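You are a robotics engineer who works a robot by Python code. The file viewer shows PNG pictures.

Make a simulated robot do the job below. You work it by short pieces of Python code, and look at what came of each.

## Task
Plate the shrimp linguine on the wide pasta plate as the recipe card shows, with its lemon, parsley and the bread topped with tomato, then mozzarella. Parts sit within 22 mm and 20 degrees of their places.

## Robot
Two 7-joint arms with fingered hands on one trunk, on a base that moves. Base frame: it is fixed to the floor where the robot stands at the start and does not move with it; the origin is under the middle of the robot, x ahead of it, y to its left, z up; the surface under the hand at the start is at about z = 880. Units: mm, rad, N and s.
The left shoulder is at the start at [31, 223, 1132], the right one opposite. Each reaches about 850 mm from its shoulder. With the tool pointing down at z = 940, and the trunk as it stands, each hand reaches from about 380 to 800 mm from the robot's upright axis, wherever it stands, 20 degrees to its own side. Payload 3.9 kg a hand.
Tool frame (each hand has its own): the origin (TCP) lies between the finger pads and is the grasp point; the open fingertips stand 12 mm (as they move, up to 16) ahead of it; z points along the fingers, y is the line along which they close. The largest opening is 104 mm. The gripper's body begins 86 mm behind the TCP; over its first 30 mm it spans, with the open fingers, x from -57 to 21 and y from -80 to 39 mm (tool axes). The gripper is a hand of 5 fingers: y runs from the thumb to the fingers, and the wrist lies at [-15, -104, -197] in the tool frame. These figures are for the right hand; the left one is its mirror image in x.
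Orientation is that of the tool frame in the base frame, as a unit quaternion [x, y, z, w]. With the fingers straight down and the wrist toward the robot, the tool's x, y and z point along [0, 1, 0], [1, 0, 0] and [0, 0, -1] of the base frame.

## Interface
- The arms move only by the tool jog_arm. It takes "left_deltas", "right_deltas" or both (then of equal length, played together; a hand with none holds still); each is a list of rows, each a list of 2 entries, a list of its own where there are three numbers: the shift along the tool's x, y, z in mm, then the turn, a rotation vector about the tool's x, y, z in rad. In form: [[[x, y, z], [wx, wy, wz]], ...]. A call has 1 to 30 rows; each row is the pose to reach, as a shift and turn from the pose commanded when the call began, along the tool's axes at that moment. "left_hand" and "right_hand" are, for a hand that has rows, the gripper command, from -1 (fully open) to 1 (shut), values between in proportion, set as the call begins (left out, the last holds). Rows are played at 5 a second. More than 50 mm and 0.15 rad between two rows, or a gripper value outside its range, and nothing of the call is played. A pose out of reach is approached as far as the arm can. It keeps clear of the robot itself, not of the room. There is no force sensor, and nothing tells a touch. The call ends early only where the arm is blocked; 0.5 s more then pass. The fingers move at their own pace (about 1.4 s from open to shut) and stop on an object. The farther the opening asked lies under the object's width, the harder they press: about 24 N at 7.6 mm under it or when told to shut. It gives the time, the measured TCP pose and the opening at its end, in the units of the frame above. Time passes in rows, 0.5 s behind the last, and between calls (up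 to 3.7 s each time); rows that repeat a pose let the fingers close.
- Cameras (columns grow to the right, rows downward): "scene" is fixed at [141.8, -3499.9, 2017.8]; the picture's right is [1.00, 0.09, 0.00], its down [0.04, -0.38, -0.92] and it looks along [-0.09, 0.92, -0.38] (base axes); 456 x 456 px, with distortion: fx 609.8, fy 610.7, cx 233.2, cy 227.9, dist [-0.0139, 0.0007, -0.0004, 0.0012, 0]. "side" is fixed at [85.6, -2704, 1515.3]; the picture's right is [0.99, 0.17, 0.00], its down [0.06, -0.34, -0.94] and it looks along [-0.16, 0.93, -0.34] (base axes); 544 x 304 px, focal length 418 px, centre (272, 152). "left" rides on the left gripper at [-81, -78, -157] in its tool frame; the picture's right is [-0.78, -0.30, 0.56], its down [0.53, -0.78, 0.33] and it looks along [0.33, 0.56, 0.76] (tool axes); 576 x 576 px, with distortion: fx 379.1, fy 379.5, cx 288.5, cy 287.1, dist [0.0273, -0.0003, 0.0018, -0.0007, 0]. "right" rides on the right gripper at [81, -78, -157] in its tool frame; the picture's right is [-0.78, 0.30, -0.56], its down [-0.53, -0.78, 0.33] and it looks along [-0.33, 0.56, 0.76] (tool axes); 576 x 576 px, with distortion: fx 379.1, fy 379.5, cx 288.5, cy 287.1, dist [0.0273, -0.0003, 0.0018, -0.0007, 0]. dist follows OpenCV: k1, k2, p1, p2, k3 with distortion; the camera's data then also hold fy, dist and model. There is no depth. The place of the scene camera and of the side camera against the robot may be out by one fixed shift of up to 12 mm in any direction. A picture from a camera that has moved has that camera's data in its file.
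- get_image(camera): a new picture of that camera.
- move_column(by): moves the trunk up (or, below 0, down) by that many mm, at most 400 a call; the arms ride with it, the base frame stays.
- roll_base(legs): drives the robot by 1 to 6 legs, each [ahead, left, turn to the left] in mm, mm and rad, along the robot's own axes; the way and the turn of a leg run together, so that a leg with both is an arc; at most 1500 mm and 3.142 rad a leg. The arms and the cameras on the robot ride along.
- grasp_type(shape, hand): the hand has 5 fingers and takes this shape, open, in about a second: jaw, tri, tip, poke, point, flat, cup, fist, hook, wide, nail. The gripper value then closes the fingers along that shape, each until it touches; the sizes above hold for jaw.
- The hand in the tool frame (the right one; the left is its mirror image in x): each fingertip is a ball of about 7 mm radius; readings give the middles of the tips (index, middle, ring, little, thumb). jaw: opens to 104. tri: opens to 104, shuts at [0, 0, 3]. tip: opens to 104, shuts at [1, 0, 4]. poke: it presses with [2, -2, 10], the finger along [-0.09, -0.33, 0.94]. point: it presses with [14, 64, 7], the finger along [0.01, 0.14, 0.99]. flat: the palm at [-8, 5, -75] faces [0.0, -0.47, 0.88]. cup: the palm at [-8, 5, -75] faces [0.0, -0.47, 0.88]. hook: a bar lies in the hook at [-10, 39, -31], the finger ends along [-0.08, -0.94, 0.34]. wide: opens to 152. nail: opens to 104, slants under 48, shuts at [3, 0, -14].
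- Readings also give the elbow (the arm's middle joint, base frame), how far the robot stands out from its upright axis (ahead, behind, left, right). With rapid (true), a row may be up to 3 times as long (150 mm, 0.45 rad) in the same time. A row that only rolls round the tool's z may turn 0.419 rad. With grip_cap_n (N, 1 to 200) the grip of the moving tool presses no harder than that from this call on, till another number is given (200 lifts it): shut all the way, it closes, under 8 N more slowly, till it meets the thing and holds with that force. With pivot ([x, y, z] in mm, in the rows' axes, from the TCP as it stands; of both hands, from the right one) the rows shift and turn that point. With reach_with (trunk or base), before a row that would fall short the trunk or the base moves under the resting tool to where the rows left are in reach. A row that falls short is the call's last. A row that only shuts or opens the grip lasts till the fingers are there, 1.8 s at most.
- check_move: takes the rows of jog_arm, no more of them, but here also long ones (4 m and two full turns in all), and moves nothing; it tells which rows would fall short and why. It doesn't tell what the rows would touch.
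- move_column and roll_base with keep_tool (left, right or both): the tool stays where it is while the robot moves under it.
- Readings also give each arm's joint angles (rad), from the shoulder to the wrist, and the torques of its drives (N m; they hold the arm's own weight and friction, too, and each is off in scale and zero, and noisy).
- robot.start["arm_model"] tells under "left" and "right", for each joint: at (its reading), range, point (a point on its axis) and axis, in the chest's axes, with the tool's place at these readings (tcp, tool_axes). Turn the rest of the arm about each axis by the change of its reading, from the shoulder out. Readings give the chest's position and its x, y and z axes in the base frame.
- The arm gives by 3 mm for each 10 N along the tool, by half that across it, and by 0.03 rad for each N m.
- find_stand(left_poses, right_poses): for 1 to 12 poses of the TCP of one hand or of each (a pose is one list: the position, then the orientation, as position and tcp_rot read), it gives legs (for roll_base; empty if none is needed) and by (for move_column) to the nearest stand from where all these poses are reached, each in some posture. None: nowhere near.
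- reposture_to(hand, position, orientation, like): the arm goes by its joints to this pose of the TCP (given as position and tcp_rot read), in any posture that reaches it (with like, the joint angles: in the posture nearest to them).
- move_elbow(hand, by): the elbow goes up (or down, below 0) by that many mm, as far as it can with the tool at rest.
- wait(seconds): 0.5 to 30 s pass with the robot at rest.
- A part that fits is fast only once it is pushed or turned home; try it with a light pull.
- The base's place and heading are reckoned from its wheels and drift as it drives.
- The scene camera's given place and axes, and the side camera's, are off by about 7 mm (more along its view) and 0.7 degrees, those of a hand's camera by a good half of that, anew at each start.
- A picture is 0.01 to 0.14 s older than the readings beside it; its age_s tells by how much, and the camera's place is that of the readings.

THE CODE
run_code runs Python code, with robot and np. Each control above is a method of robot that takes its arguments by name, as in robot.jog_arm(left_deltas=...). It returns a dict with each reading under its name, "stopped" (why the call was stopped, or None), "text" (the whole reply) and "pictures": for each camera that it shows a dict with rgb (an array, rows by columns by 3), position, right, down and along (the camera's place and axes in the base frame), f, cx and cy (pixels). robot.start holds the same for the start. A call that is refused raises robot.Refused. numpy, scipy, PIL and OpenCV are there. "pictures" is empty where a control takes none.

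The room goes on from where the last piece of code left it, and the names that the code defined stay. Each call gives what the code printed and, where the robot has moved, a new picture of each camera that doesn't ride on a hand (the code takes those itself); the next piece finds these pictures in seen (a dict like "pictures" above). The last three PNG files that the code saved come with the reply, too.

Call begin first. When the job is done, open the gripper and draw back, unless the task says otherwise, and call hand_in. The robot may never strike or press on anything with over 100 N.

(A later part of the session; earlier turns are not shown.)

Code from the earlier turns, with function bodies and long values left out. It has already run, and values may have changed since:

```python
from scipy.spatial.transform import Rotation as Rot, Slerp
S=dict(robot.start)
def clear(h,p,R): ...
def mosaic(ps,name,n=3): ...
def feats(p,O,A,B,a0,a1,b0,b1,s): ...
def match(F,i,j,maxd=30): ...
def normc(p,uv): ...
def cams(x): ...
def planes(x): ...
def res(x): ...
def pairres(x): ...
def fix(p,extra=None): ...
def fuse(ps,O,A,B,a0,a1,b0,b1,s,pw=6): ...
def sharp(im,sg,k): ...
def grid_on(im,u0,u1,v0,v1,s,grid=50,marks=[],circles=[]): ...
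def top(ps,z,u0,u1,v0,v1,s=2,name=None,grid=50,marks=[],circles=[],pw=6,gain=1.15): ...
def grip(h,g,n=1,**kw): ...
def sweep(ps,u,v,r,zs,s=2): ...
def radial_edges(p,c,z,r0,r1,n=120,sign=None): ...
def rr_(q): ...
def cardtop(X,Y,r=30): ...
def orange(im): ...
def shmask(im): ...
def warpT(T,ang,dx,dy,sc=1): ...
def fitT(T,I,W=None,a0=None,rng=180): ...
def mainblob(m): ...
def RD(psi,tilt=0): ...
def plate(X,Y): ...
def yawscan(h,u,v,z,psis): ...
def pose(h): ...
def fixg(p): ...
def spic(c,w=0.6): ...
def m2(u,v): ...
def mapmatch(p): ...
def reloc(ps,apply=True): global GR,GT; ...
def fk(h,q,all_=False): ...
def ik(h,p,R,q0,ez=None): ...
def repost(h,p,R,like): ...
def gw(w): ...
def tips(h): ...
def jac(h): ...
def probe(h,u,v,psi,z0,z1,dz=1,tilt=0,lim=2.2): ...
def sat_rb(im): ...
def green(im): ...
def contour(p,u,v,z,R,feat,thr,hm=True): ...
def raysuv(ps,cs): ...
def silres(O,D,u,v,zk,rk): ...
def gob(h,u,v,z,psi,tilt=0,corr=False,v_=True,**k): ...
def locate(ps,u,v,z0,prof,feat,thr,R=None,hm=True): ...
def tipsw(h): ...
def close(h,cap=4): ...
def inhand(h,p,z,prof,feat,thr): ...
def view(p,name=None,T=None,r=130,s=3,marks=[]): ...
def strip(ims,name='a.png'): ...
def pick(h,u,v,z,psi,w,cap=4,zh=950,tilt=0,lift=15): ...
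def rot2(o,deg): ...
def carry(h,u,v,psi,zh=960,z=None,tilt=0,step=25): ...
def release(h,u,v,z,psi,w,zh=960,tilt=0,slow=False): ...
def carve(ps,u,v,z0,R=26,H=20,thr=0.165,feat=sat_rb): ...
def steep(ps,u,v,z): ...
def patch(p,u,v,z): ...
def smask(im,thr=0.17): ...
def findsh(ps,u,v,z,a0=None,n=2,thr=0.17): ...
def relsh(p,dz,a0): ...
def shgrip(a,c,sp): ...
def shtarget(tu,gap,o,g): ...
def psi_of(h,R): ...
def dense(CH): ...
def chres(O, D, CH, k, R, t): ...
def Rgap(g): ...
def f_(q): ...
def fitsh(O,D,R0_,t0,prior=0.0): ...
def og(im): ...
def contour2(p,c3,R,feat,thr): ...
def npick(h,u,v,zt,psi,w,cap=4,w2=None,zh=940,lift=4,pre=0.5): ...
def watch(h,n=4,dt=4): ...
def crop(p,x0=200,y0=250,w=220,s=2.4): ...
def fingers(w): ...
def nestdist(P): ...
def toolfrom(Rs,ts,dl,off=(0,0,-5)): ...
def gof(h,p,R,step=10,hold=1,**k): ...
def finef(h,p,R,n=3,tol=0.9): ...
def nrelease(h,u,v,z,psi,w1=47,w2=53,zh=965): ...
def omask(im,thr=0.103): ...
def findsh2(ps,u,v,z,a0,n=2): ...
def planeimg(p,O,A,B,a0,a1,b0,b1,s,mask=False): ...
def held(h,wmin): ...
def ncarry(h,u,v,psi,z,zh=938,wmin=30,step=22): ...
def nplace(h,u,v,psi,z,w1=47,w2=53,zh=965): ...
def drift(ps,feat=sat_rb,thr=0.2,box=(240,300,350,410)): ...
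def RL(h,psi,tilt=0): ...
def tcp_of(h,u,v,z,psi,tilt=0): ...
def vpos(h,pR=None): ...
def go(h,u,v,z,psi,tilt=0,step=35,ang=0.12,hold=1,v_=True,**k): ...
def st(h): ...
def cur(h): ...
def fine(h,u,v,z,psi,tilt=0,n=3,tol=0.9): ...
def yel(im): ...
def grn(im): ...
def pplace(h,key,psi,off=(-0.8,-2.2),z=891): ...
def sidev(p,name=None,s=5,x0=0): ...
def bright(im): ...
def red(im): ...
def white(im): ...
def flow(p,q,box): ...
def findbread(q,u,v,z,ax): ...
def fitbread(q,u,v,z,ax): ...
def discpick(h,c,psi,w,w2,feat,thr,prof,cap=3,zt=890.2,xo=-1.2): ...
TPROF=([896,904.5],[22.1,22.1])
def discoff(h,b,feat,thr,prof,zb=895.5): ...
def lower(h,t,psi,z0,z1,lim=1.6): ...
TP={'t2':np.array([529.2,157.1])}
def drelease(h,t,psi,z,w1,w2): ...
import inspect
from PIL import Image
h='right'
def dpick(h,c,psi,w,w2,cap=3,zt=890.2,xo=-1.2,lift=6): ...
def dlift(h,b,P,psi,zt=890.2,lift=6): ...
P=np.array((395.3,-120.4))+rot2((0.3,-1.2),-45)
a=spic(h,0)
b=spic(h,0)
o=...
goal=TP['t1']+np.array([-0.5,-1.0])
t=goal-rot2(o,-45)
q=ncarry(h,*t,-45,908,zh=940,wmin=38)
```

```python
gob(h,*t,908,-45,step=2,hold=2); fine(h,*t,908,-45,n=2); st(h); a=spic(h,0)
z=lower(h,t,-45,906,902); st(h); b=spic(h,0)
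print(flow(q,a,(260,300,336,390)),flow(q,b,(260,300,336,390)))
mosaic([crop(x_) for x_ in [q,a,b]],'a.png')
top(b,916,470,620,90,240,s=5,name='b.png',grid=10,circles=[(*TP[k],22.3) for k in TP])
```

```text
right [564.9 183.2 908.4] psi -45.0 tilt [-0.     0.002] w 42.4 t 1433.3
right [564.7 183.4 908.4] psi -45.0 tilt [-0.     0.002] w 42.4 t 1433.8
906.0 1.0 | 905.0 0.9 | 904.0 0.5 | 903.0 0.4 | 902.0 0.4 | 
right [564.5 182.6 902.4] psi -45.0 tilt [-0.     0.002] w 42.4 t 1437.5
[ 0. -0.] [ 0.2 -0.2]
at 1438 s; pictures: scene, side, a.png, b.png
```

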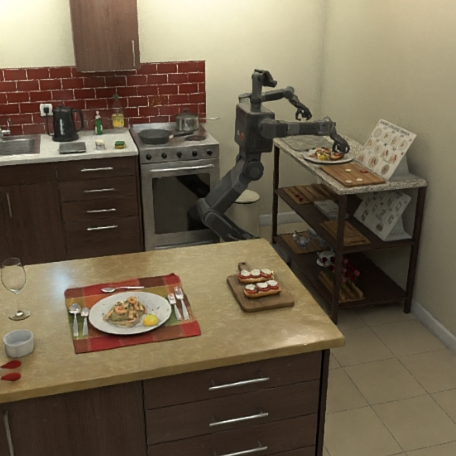

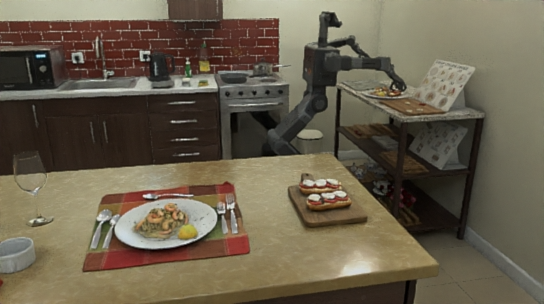

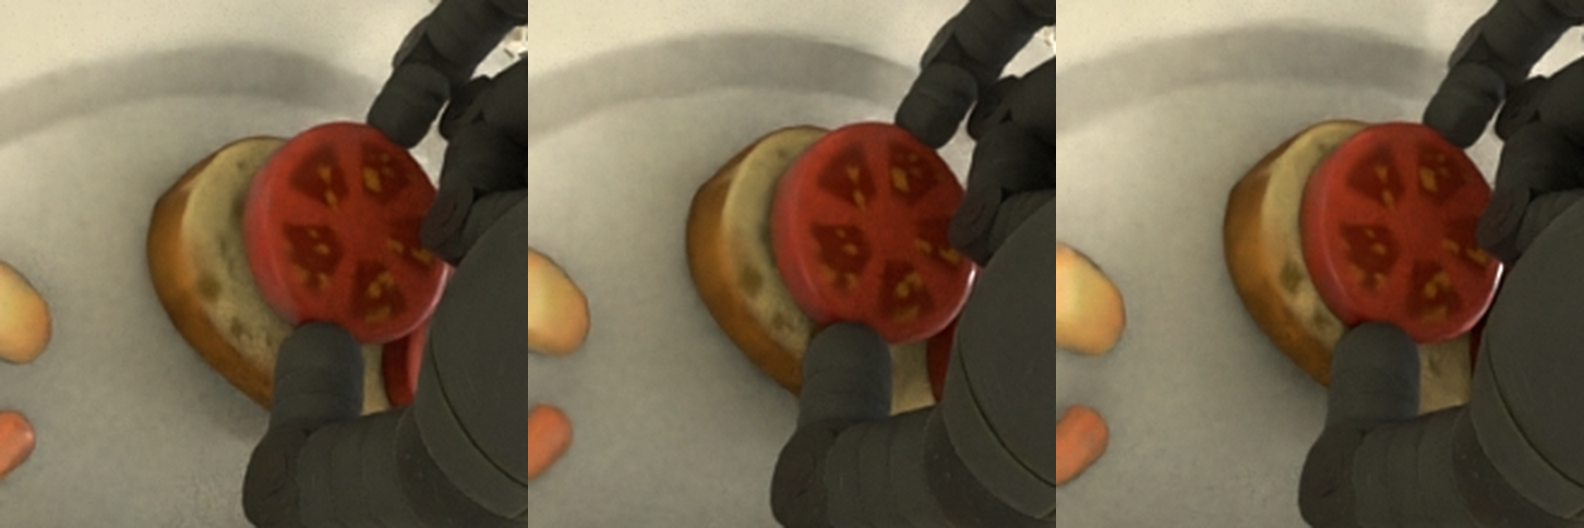

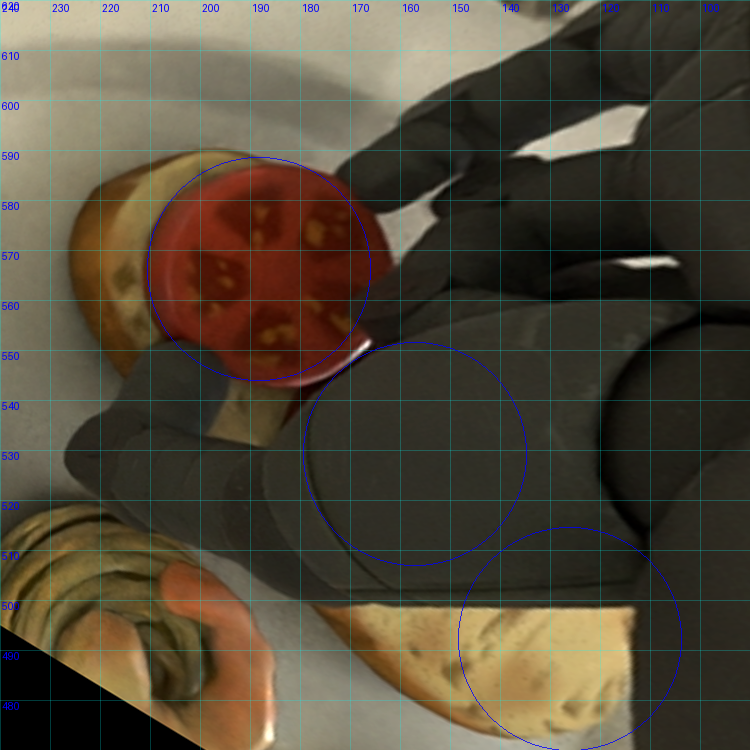

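```python
b2,c2=drelease(h,t,-45,901.3,48,56); st(h)
mosaic([crop(x_) for x_ in [b,b2]],'a.png')
top(c2,916,470,620,90,240,s=5,name='b.png',grid=10,circles=[(*TP[k],22.3) for k in TP])
Image.fromarray(c2['rgb']).resize((1152,1152),Image.LANCZOS).save('c.png')
```

```text
right [563.5 183.8 975.6] psi -45.0 tilt [-0.     0.002] w 55.8 t 1444.1
at 1444 s; pictures: scene, side, a.png, b.png, c.png
```

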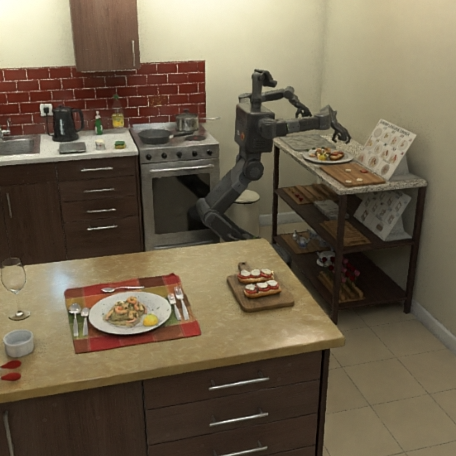

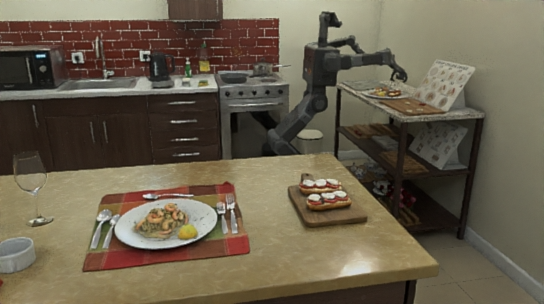

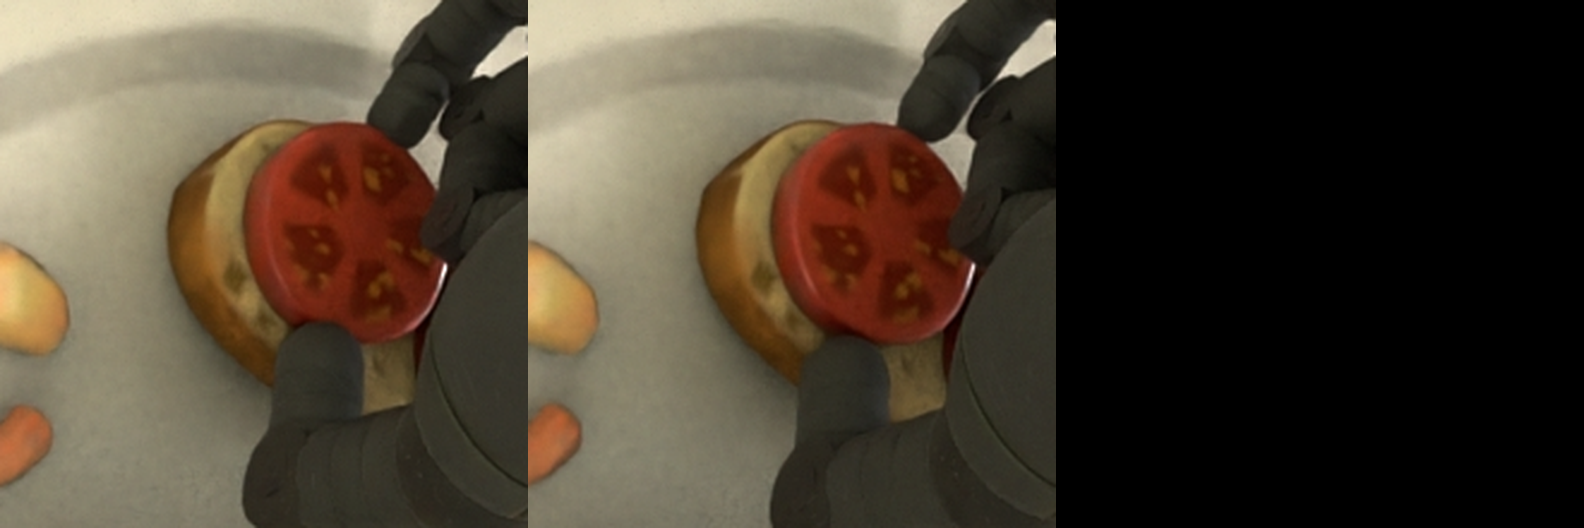

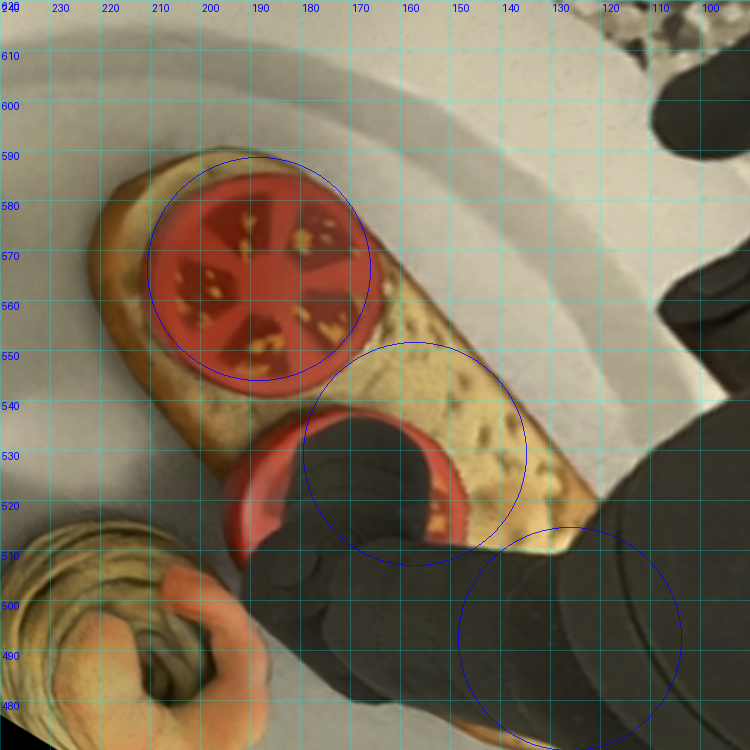

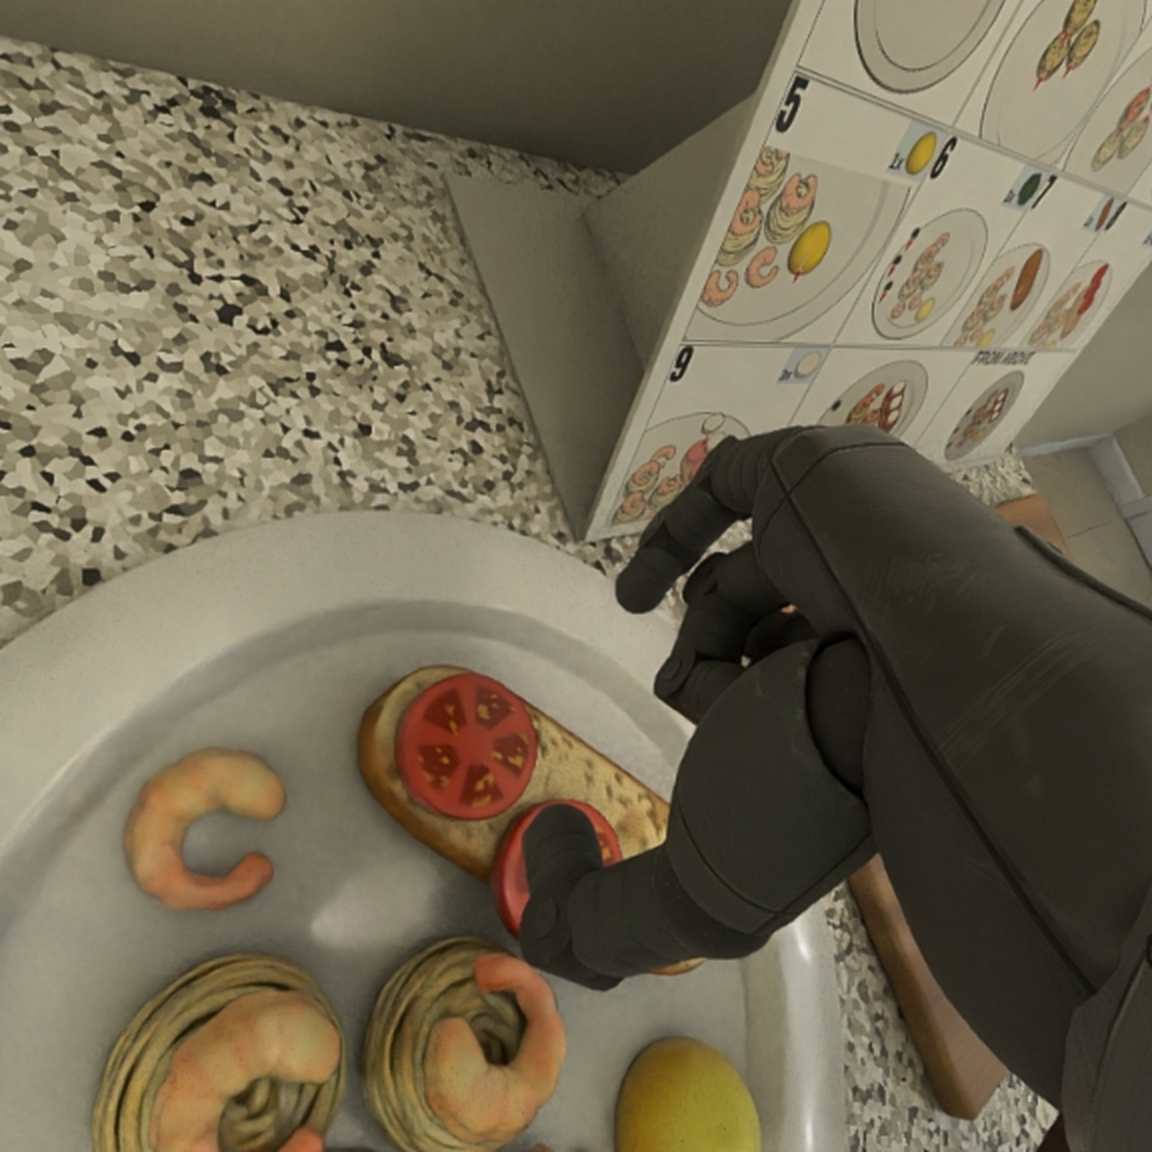

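```python
gob(h,540,120,1000,-10,tilt=28,hold=2); q1=spic(h)
top(q1,916,450,620,70,240,s=5,name='b.png',grid=10,circles=[(*TP[k],22.3) for k in TP])
Image.fromarray(q1['rgb']).resize((1152,1152),Image.LANCZOS).save('c.png')
```

```text
right [ 539.5  120.7 1000.1] psi -10.0 tilt [-0.464  0.085] w 55.8 t 1446.1
at 1447 s; pictures: scene, side, b.png, c.png
```

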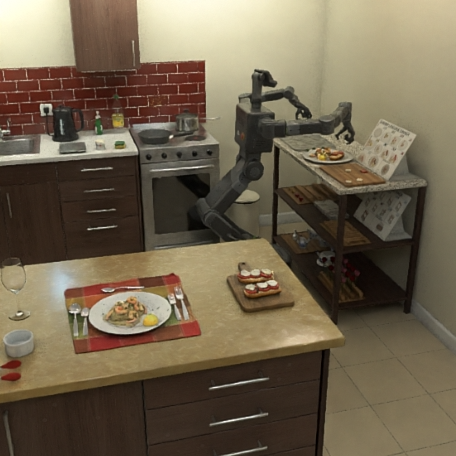

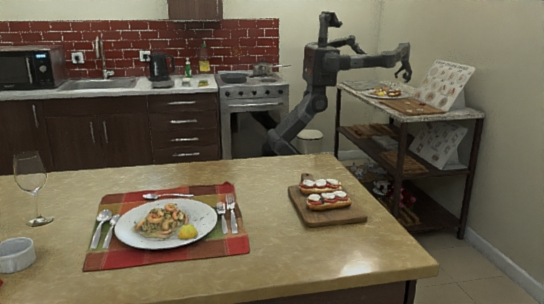

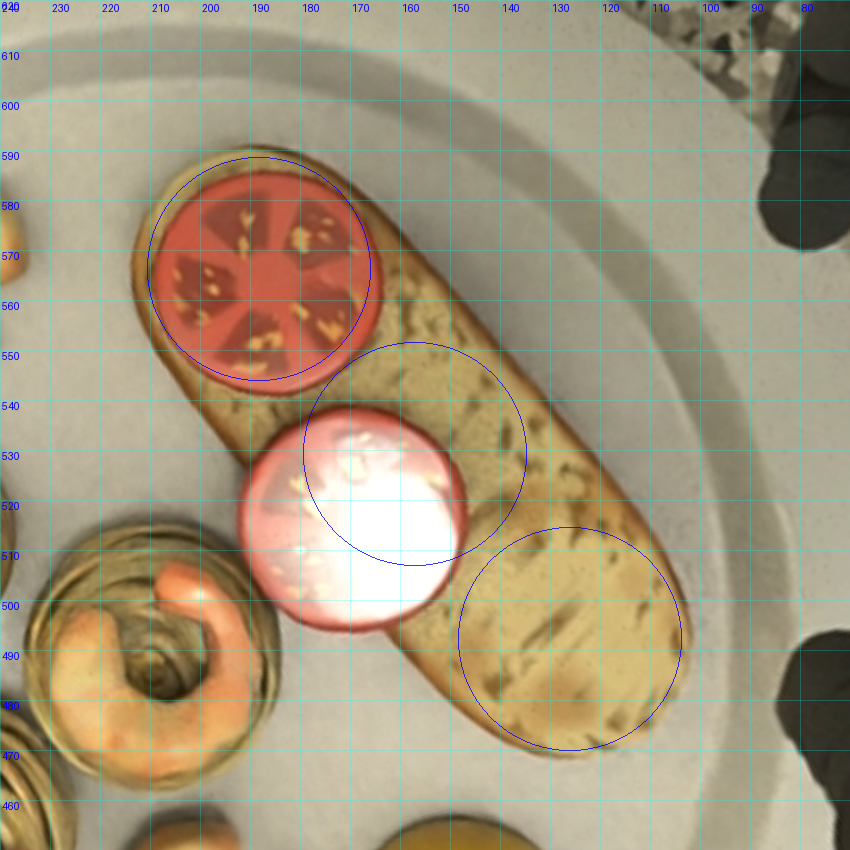

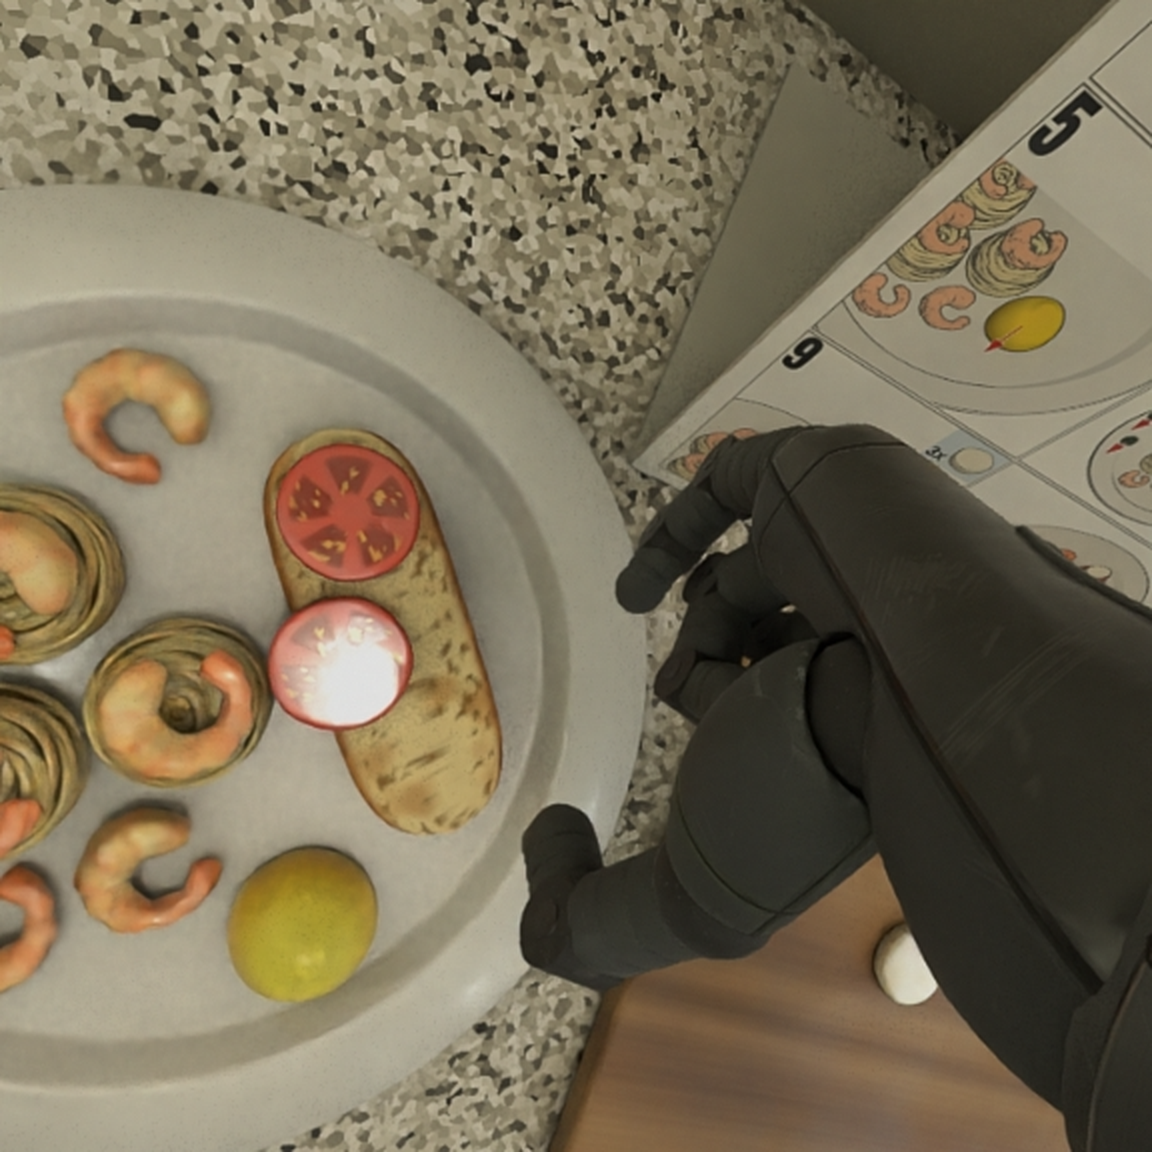

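```python
ims=[]
for p_ in [q,a,b,b2]:
    ims.append(top(p_,916.5,490,590,130,230,s=6,grid=10,circles=[(528.3,154.3,22.3),(516.2,169.7,22.3)]))
    print(vpos(h,p_['tcp']))
Image.fromarray(np.vstack([np.hstack(ims[:2]),np.hstack(ims[2:])])).save('a.png')
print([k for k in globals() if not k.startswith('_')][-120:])
```

```text
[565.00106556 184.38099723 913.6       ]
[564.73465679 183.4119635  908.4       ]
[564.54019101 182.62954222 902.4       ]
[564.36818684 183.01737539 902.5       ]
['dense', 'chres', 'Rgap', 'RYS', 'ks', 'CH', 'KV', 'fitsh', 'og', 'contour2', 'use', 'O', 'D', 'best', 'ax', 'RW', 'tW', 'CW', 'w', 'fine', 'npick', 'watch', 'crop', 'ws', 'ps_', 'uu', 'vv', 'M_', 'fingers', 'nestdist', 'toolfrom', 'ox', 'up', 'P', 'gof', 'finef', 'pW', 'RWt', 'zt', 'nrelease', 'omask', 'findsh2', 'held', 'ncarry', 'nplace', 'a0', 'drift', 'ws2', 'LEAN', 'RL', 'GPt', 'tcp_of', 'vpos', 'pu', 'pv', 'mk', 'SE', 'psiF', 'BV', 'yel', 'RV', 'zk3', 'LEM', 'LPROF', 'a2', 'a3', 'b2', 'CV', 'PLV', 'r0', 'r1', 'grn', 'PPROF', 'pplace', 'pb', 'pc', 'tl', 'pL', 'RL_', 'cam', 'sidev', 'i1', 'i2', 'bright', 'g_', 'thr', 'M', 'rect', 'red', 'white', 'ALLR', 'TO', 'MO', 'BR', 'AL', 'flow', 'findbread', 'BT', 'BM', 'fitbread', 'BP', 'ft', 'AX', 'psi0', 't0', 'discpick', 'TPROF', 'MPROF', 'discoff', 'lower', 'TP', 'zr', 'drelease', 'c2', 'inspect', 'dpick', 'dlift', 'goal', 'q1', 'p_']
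at 1447 s; pictures: a.png
```

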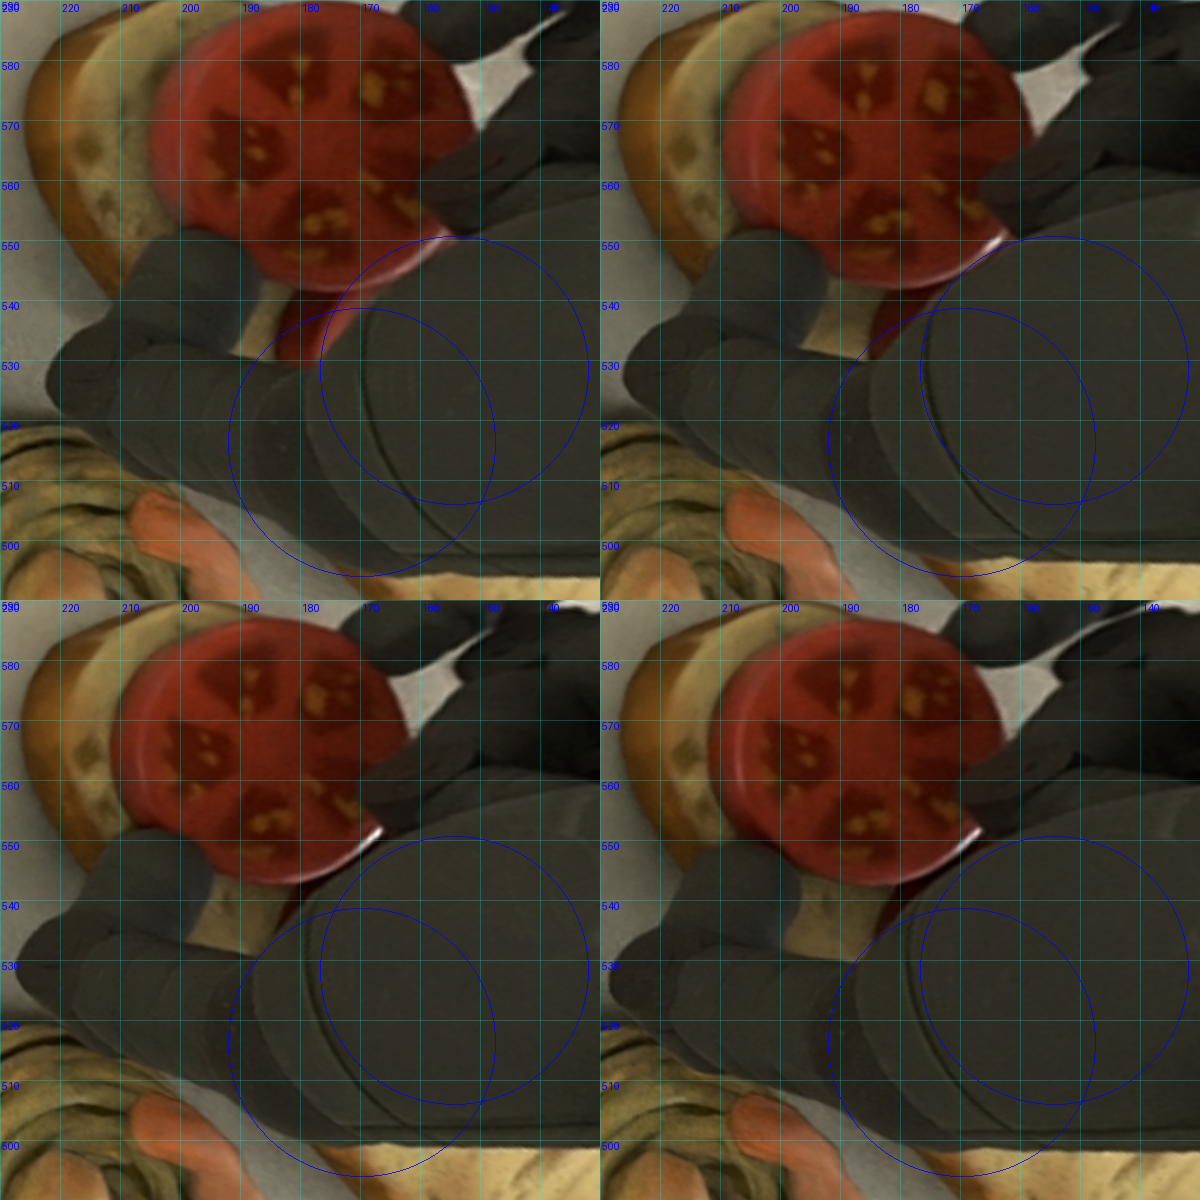

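```python
cm=locate([q1],516.2,169.7,907.5,TPROF,lambda *a_:red(*a_),0.235,hm=False) if False else np.array([516.3,169.8])
psi=-15
P=cm+rot2((1.0,-1.4),psi)
gob(h,*P,975,psi,grip=gw(48),hold=3)
gob(h,*P,940,psi,step=8,hold=2); fine(h,*P,940,psi); st(h); print(S[h+'_fingertips'])
q=spic(h)
c=locate([q],*cm,907.5,TPROF,red,0.235,hm=True)
top(q,916.5,450,620,70,240,s=5,name='b.png',grid=10,circles=[(*cm,22.3),(563.5,186.2,22.3),(*(P+rot2((31.3,1),psi)),7),(*(P+rot2((-31.3,1.4),psi)),7)])
Image.fromarray(q['rgb']).resize((1152,1152),Image.LANCZOS).save('c.png')
```

```text
right [517.4 166.6 975.3] psi -14.9 tilt [-0.005  0.004] w 52.4 t 1448.8
right [517.3 167.  940.2] psi -14.9 tilt [-0.005  0.004] w 52.4 t 1450.3
right [516.9 168.6 939.9] psi -14.9 tilt [-0.005  0.004] w 52.4 t 1452.0
[[0.9, 30.3, -11.2], [-9.0, -4.0, -53.0], [-25.2, -6.4, -61.4], [-37.3, -7.0, -65.8], [0.2, -31.1, -10.5]]
located [518.8 169.6] n 63 med 1.12
at 1453 s; pictures: scene, side, b.png, c.png
```

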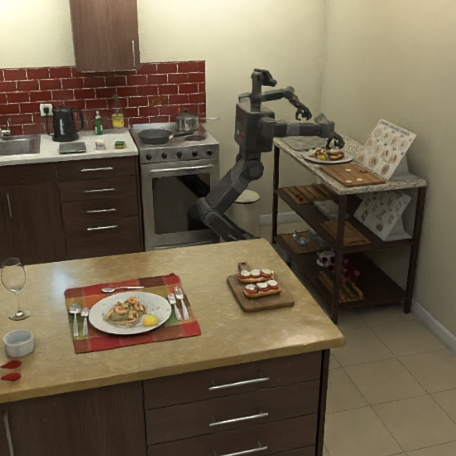

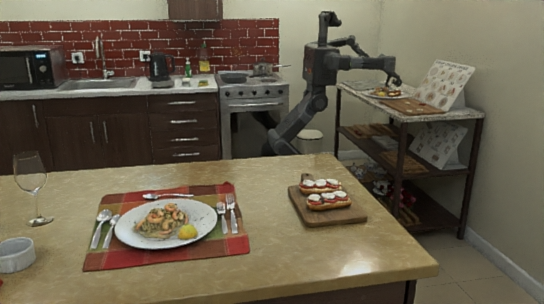

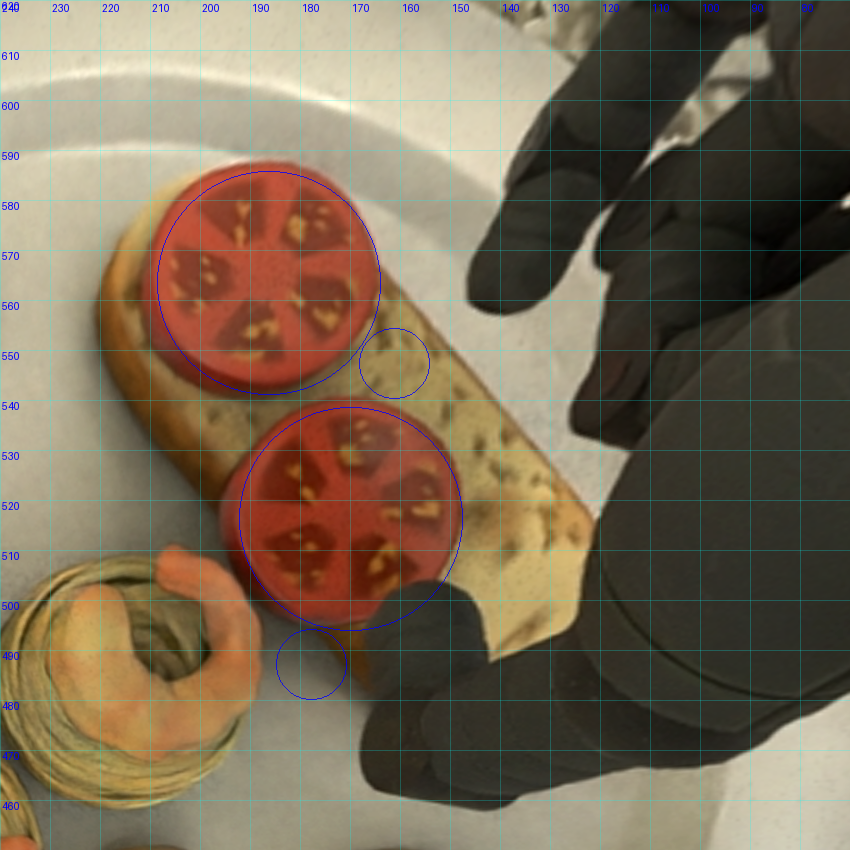

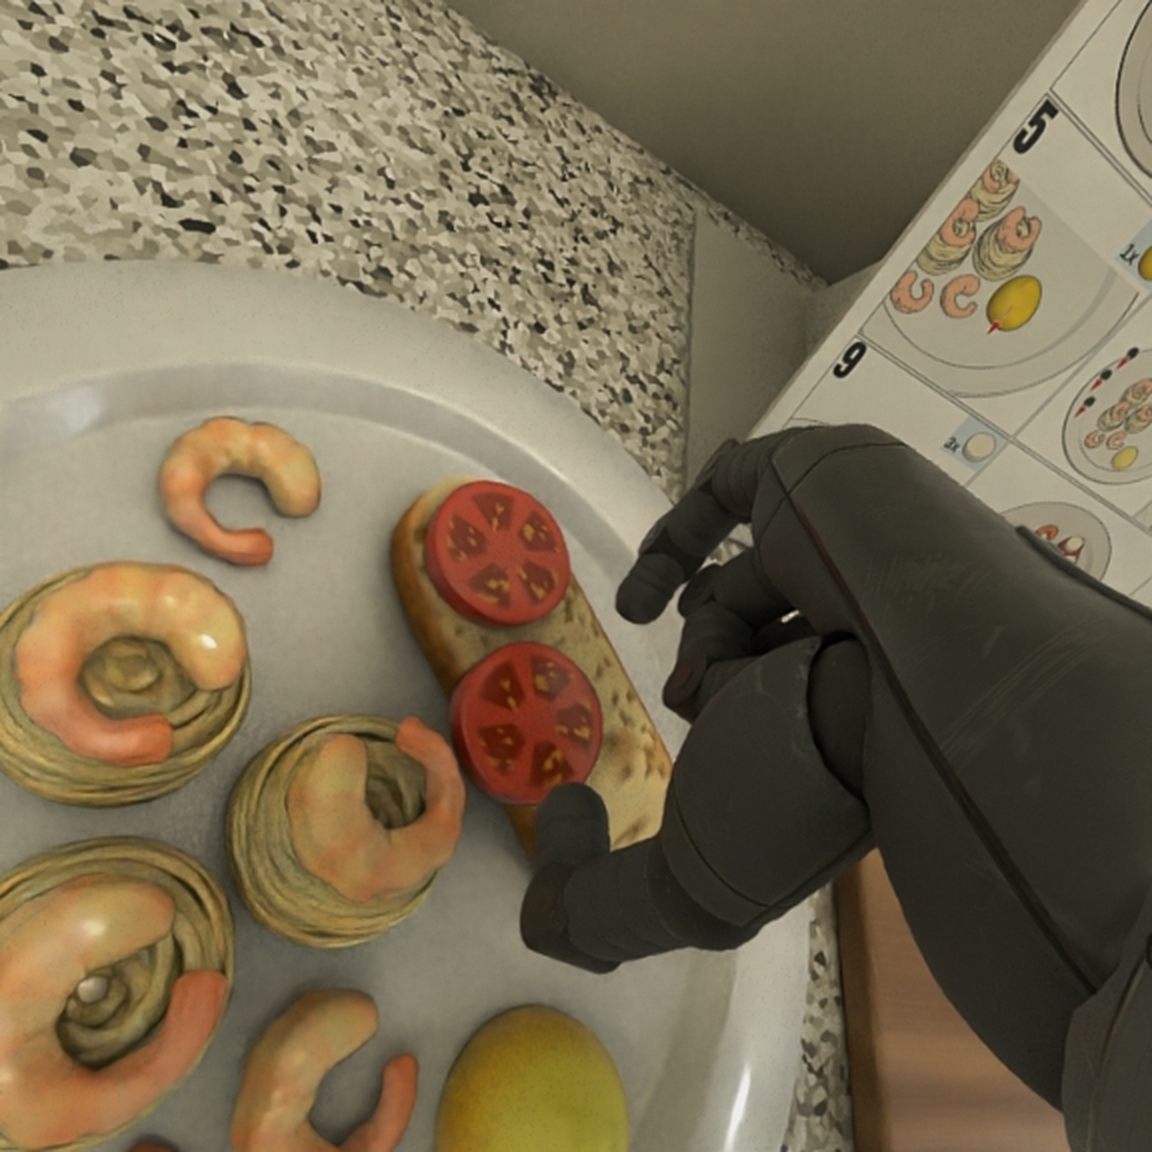

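```python
def setw(h,w):
    grip(h,gw(w),4,grip_cap_n=10)
    if abs(S[h+'_grip_width']-w)>1.5:
        grip(h,gw(w+8),4); grip(h,gw(w),5)
    print('setw',S[h+'_grip_width'],S[h+'_fingertips'][0],S[h+'_fingertips'][4])
setw(h,48)
cm=np.array([517.4,170.0]); P=cm+rot2((0.5,-1.4),psi)
gob(h,*P,922,psi,step=4,hold=2); fine(h,*P,922,psi); st(h)
q=spic(h)
c=locate([q],*cm,907.5,TPROF,red,0.235,hm=True,R=26)
top(q,916.5,450,620,70,240,s=5,name='b.png',grid=10,circles=[(*cm,22.3),(563.5,186.2,22.3),(*(P+rot2((31.3,1),psi)),7),(*(P+rot2((-31.3,1.4),psi)),7)])
Image.fromarray(q['rgb']).resize((1152,1152),Image.LANCZOS).save('c.png')
```

```text
setw 48.7 [0.4, 31.2, -15.1] [1.8, -32.3, -14.2]
right [517.8 169.  922. ] psi -14.9 tilt [-0.005  0.004] w 48.3 t 1455.0
right [517.4 169.2 921.8] psi -14.9 tilt [-0.005  0.004] w 48.3 t 1455.5
located [515.3 170.7] n 62 med 0.96
at 1456 s; pictures: scene, side, b.png, c.png
```

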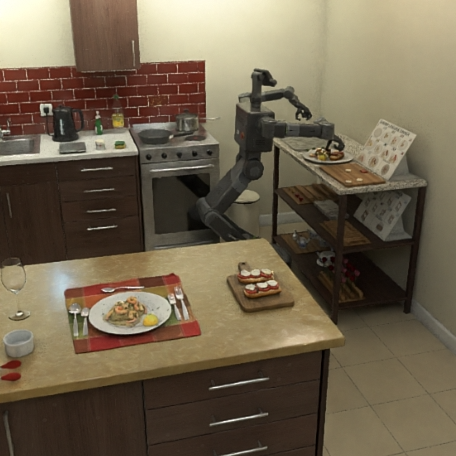

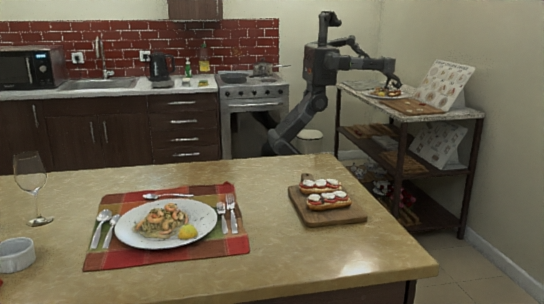

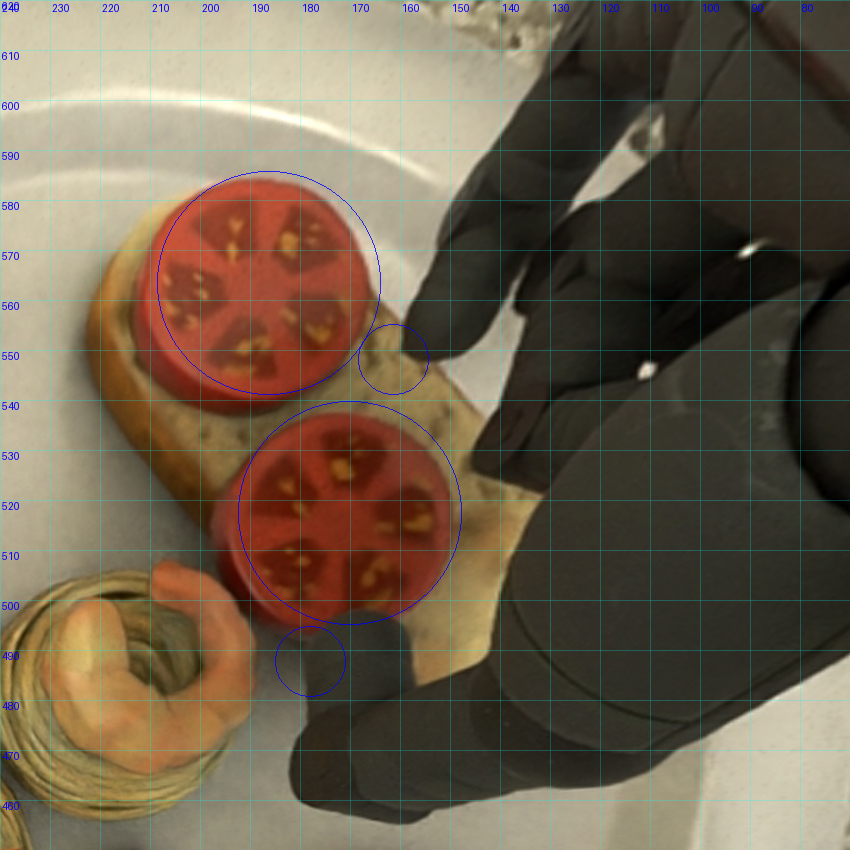

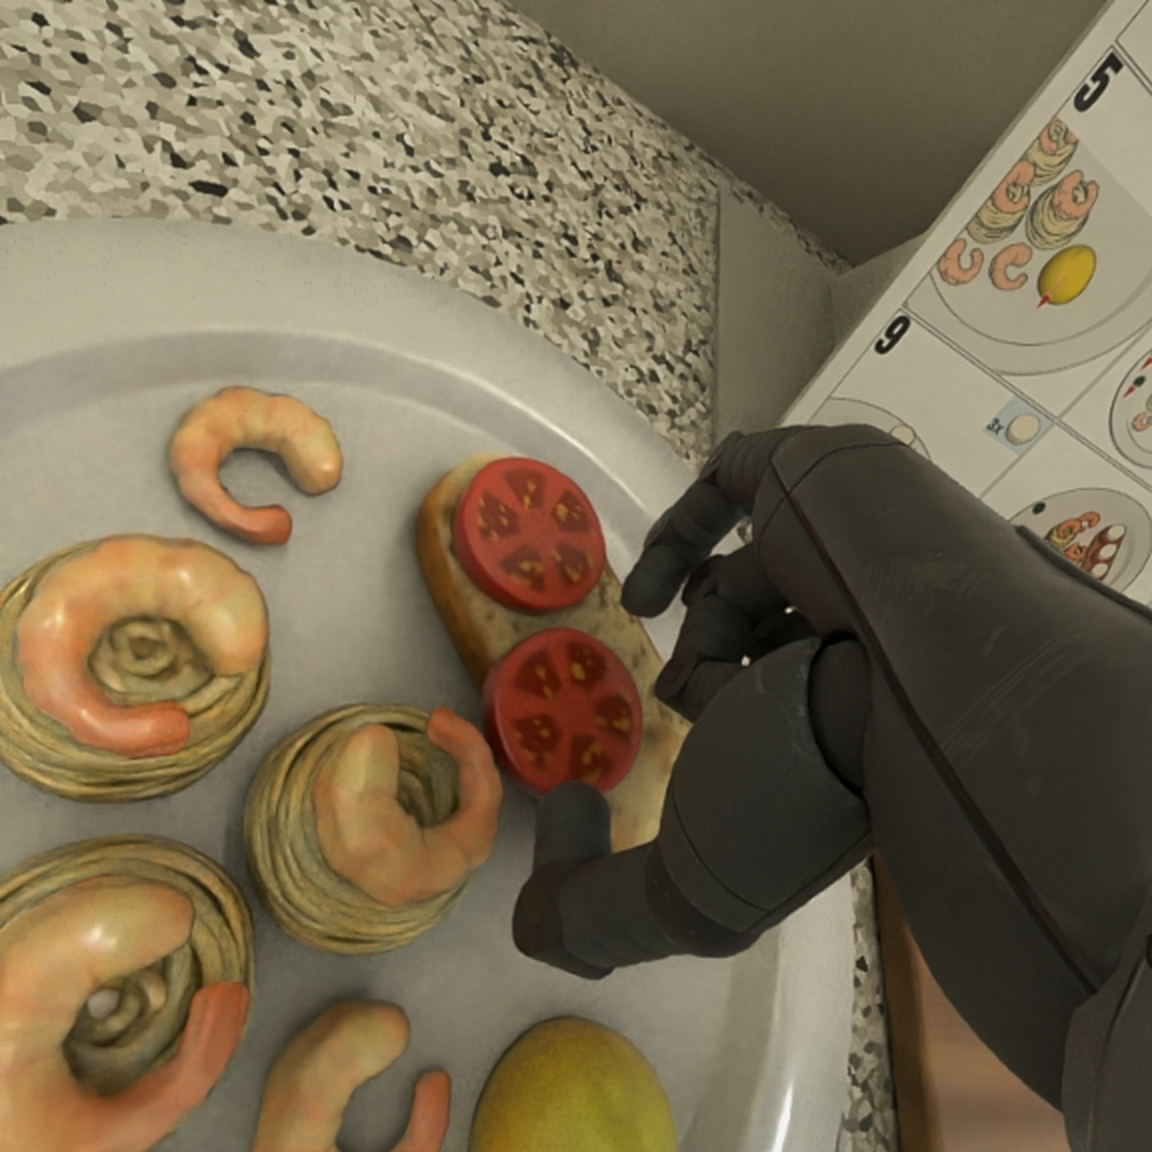

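```python
def rel(h,q,c0,z0,prof,feat,thr,R=None):
    Pq=vpos(h,q['tcp']); ps_=psi_of(h,q['tcp'][1]); c=locate([q],*c0,z0,prof,feat,thr,hm=True,R=R); o=rot2(c-Pq[:2],-ps_); print('rel',o.round(1),'z',Pq[2].round(1)); return o,c
P=P+rot2((-1.5,-0.5),psi)
gob(h,*P,913,psi,step=2,hold=2); q=spic(h)
o,c=rel(h,q,cm,907.5,TPROF,red,0.235,R=26)
im=top(q,916.5,470,570,120,220,s=7,grid=10,circles=[(*c,22.3),(*(vpos(h)[:2]+rot2((31.3,0.4),psi)),7),(*(vpos(h)[:2]+rot2((-32.3,1.8),psi)),7)],name='b.png')
mosaic([crop(q)],'a.png')
```

```text
Traceback (most recent call last):
  File "code114", line 4, in <module>
    gob(h,*P,913,psi,step=2,hold=2); q=spic(h)
    ~~~^^^^^^^^^^^^^^^^^^^^^^^^^^^^
  File "code28", line 6, in gob
    go(h,*(t-BI[h]),psi,tilt,v_=False,**k)
    ~~^^^^^^^^^^^^^^^^^^^^^^^^^^^^^^^^^^^^
  File "code61", line 11, in go
    ok=move(h,tg,step=step,ang=ang,hold=hold,verbose=False,**k)
  File "code3", line 36, in move
    a={h+'_deltas':rel(CMD[h],ch)}; a.update(kw)
                   ~~~^^^^^^^^^^^
TypeError: rel() missing 5 required positional arguments: 'c0', 'z0', 'prof', 'feat', and 'thr'
at 1456 s; pictures: none, as the robot has not moved
```

```python
relo=rel
import linecache
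def rel(start,rows):
    p0,R0_=start
    return [[(R0_.T@(p-p0)).tolist(),Rot.from_matrix(R0_.T@R).as_rotvec().tolist()] for p,R in rows]
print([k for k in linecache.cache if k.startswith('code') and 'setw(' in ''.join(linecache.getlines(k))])
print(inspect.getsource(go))
print(P, cur(h))
gob(h,*P,913,psi,step=2,hold=2); q=spic(h)
o,c=relo(h,q,cm,907.5,TPROF,red,0.235,R=26)
im=top(q,916.5,470,570,120,220,s=7,grid=10,circles=[(*c,22.3),(*(vpos(h)[:2]+rot2((31.3,0.4),psi)),7),(*(vpos(h)[:2]+rot2((-32.3,1.8),psi)),7)],name='b.png')
mosaic([crop(q)],'a.png')
```

```text
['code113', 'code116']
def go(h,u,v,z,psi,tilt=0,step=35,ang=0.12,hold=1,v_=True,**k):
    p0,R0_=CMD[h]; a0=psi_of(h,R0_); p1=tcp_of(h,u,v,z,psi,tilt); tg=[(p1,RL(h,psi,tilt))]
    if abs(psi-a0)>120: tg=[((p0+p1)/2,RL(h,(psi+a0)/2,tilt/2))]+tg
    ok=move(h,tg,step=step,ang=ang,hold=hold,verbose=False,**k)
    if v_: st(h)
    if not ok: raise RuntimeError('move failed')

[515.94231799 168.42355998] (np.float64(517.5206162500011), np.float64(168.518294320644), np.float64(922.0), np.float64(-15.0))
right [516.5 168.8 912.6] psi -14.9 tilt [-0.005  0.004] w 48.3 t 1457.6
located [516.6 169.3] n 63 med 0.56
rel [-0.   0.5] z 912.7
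at 1458 s; pictures: scene, side, b.png, a.png
```

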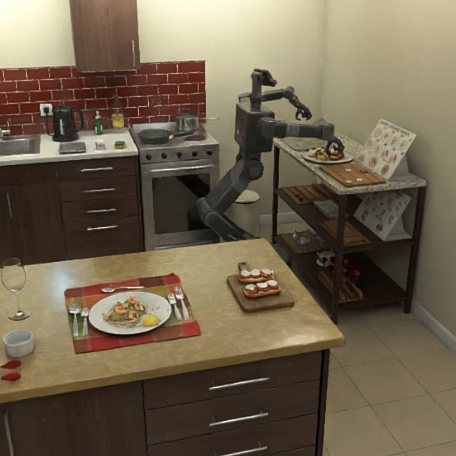

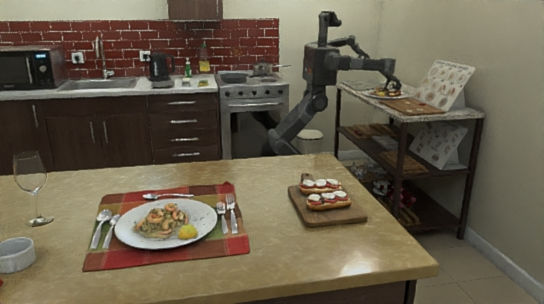

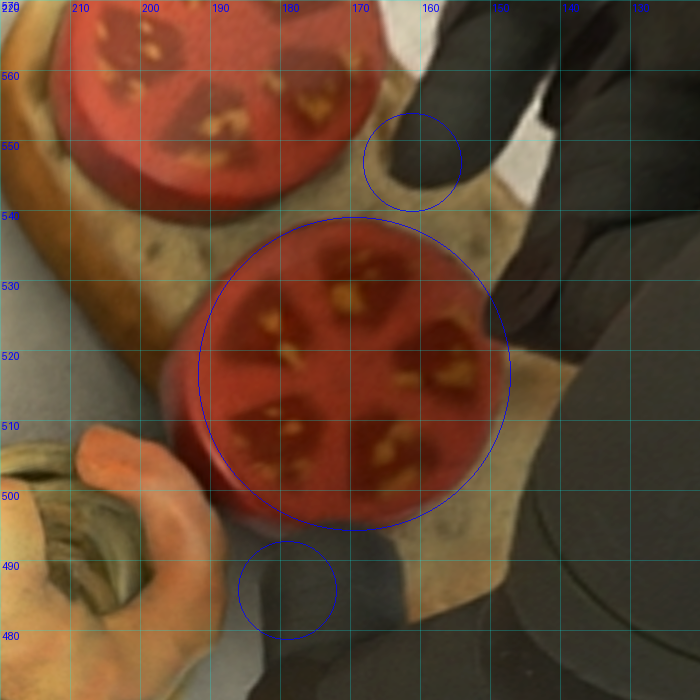

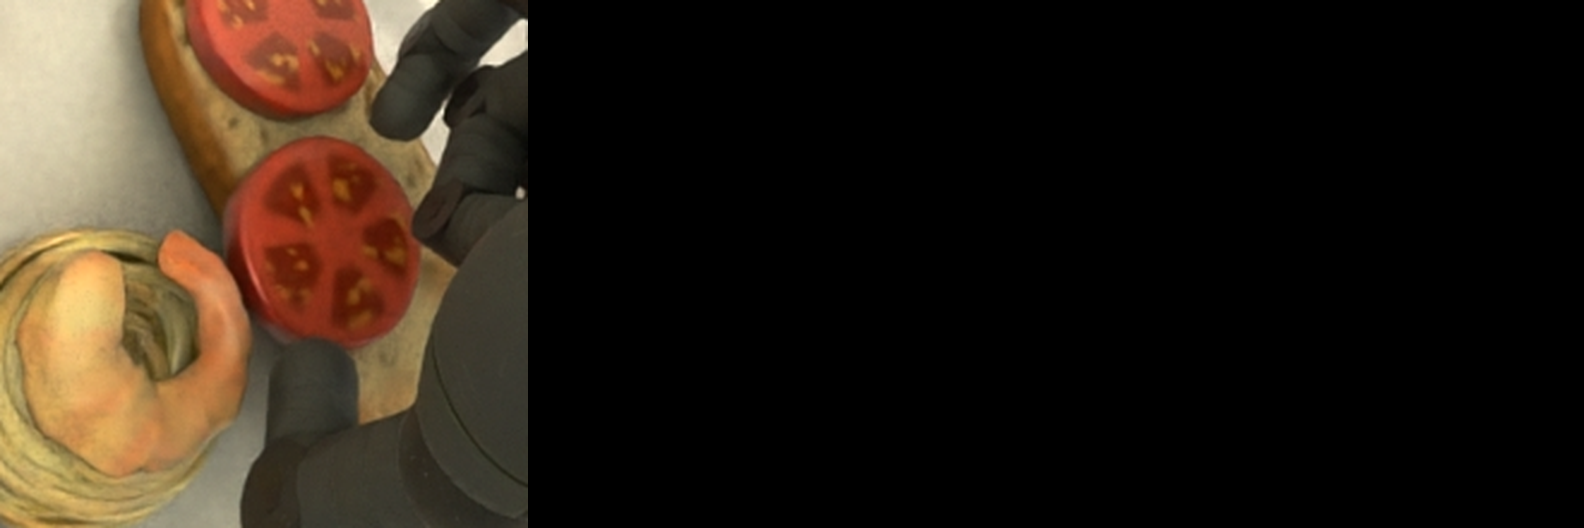

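```python
gob(h,*P,909,psi,step=1.5,hold=2); a=spic(h,0)
gob(h,*P,905.5,psi,step=1.5,hold=2); b=spic(h,0)
gob(h,*P,902.6,psi,step=1.5,hold=2); c_=spic(h,0.5); print(S[h+'_fingertips'])
mosaic([crop(x_) for x_ in [a,b,c_]],'a.png')
```

```text
right [515.9 169.8 909.3] psi -14.9 tilt [-0.005  0.004] w 48.3 t 1459.3
right [515.5 168.1 906.8] psi -14.9 tilt [-0.005  0.004] w 48.3 t 1460.4
right [516.7 166.9 903.1] psi -14.9 tilt [-0.005  0.004] w 48.2 t 1461.4
[[0.4, 31.2, -15.1], [-8.5, -4.4, -48.6], [-25.1, -6.8, -56.2], [-36.0, -7.8, -61.9], [1.8, -32.3, -14.2]]
at 1462 s; pictures: scene, side, a.png
```

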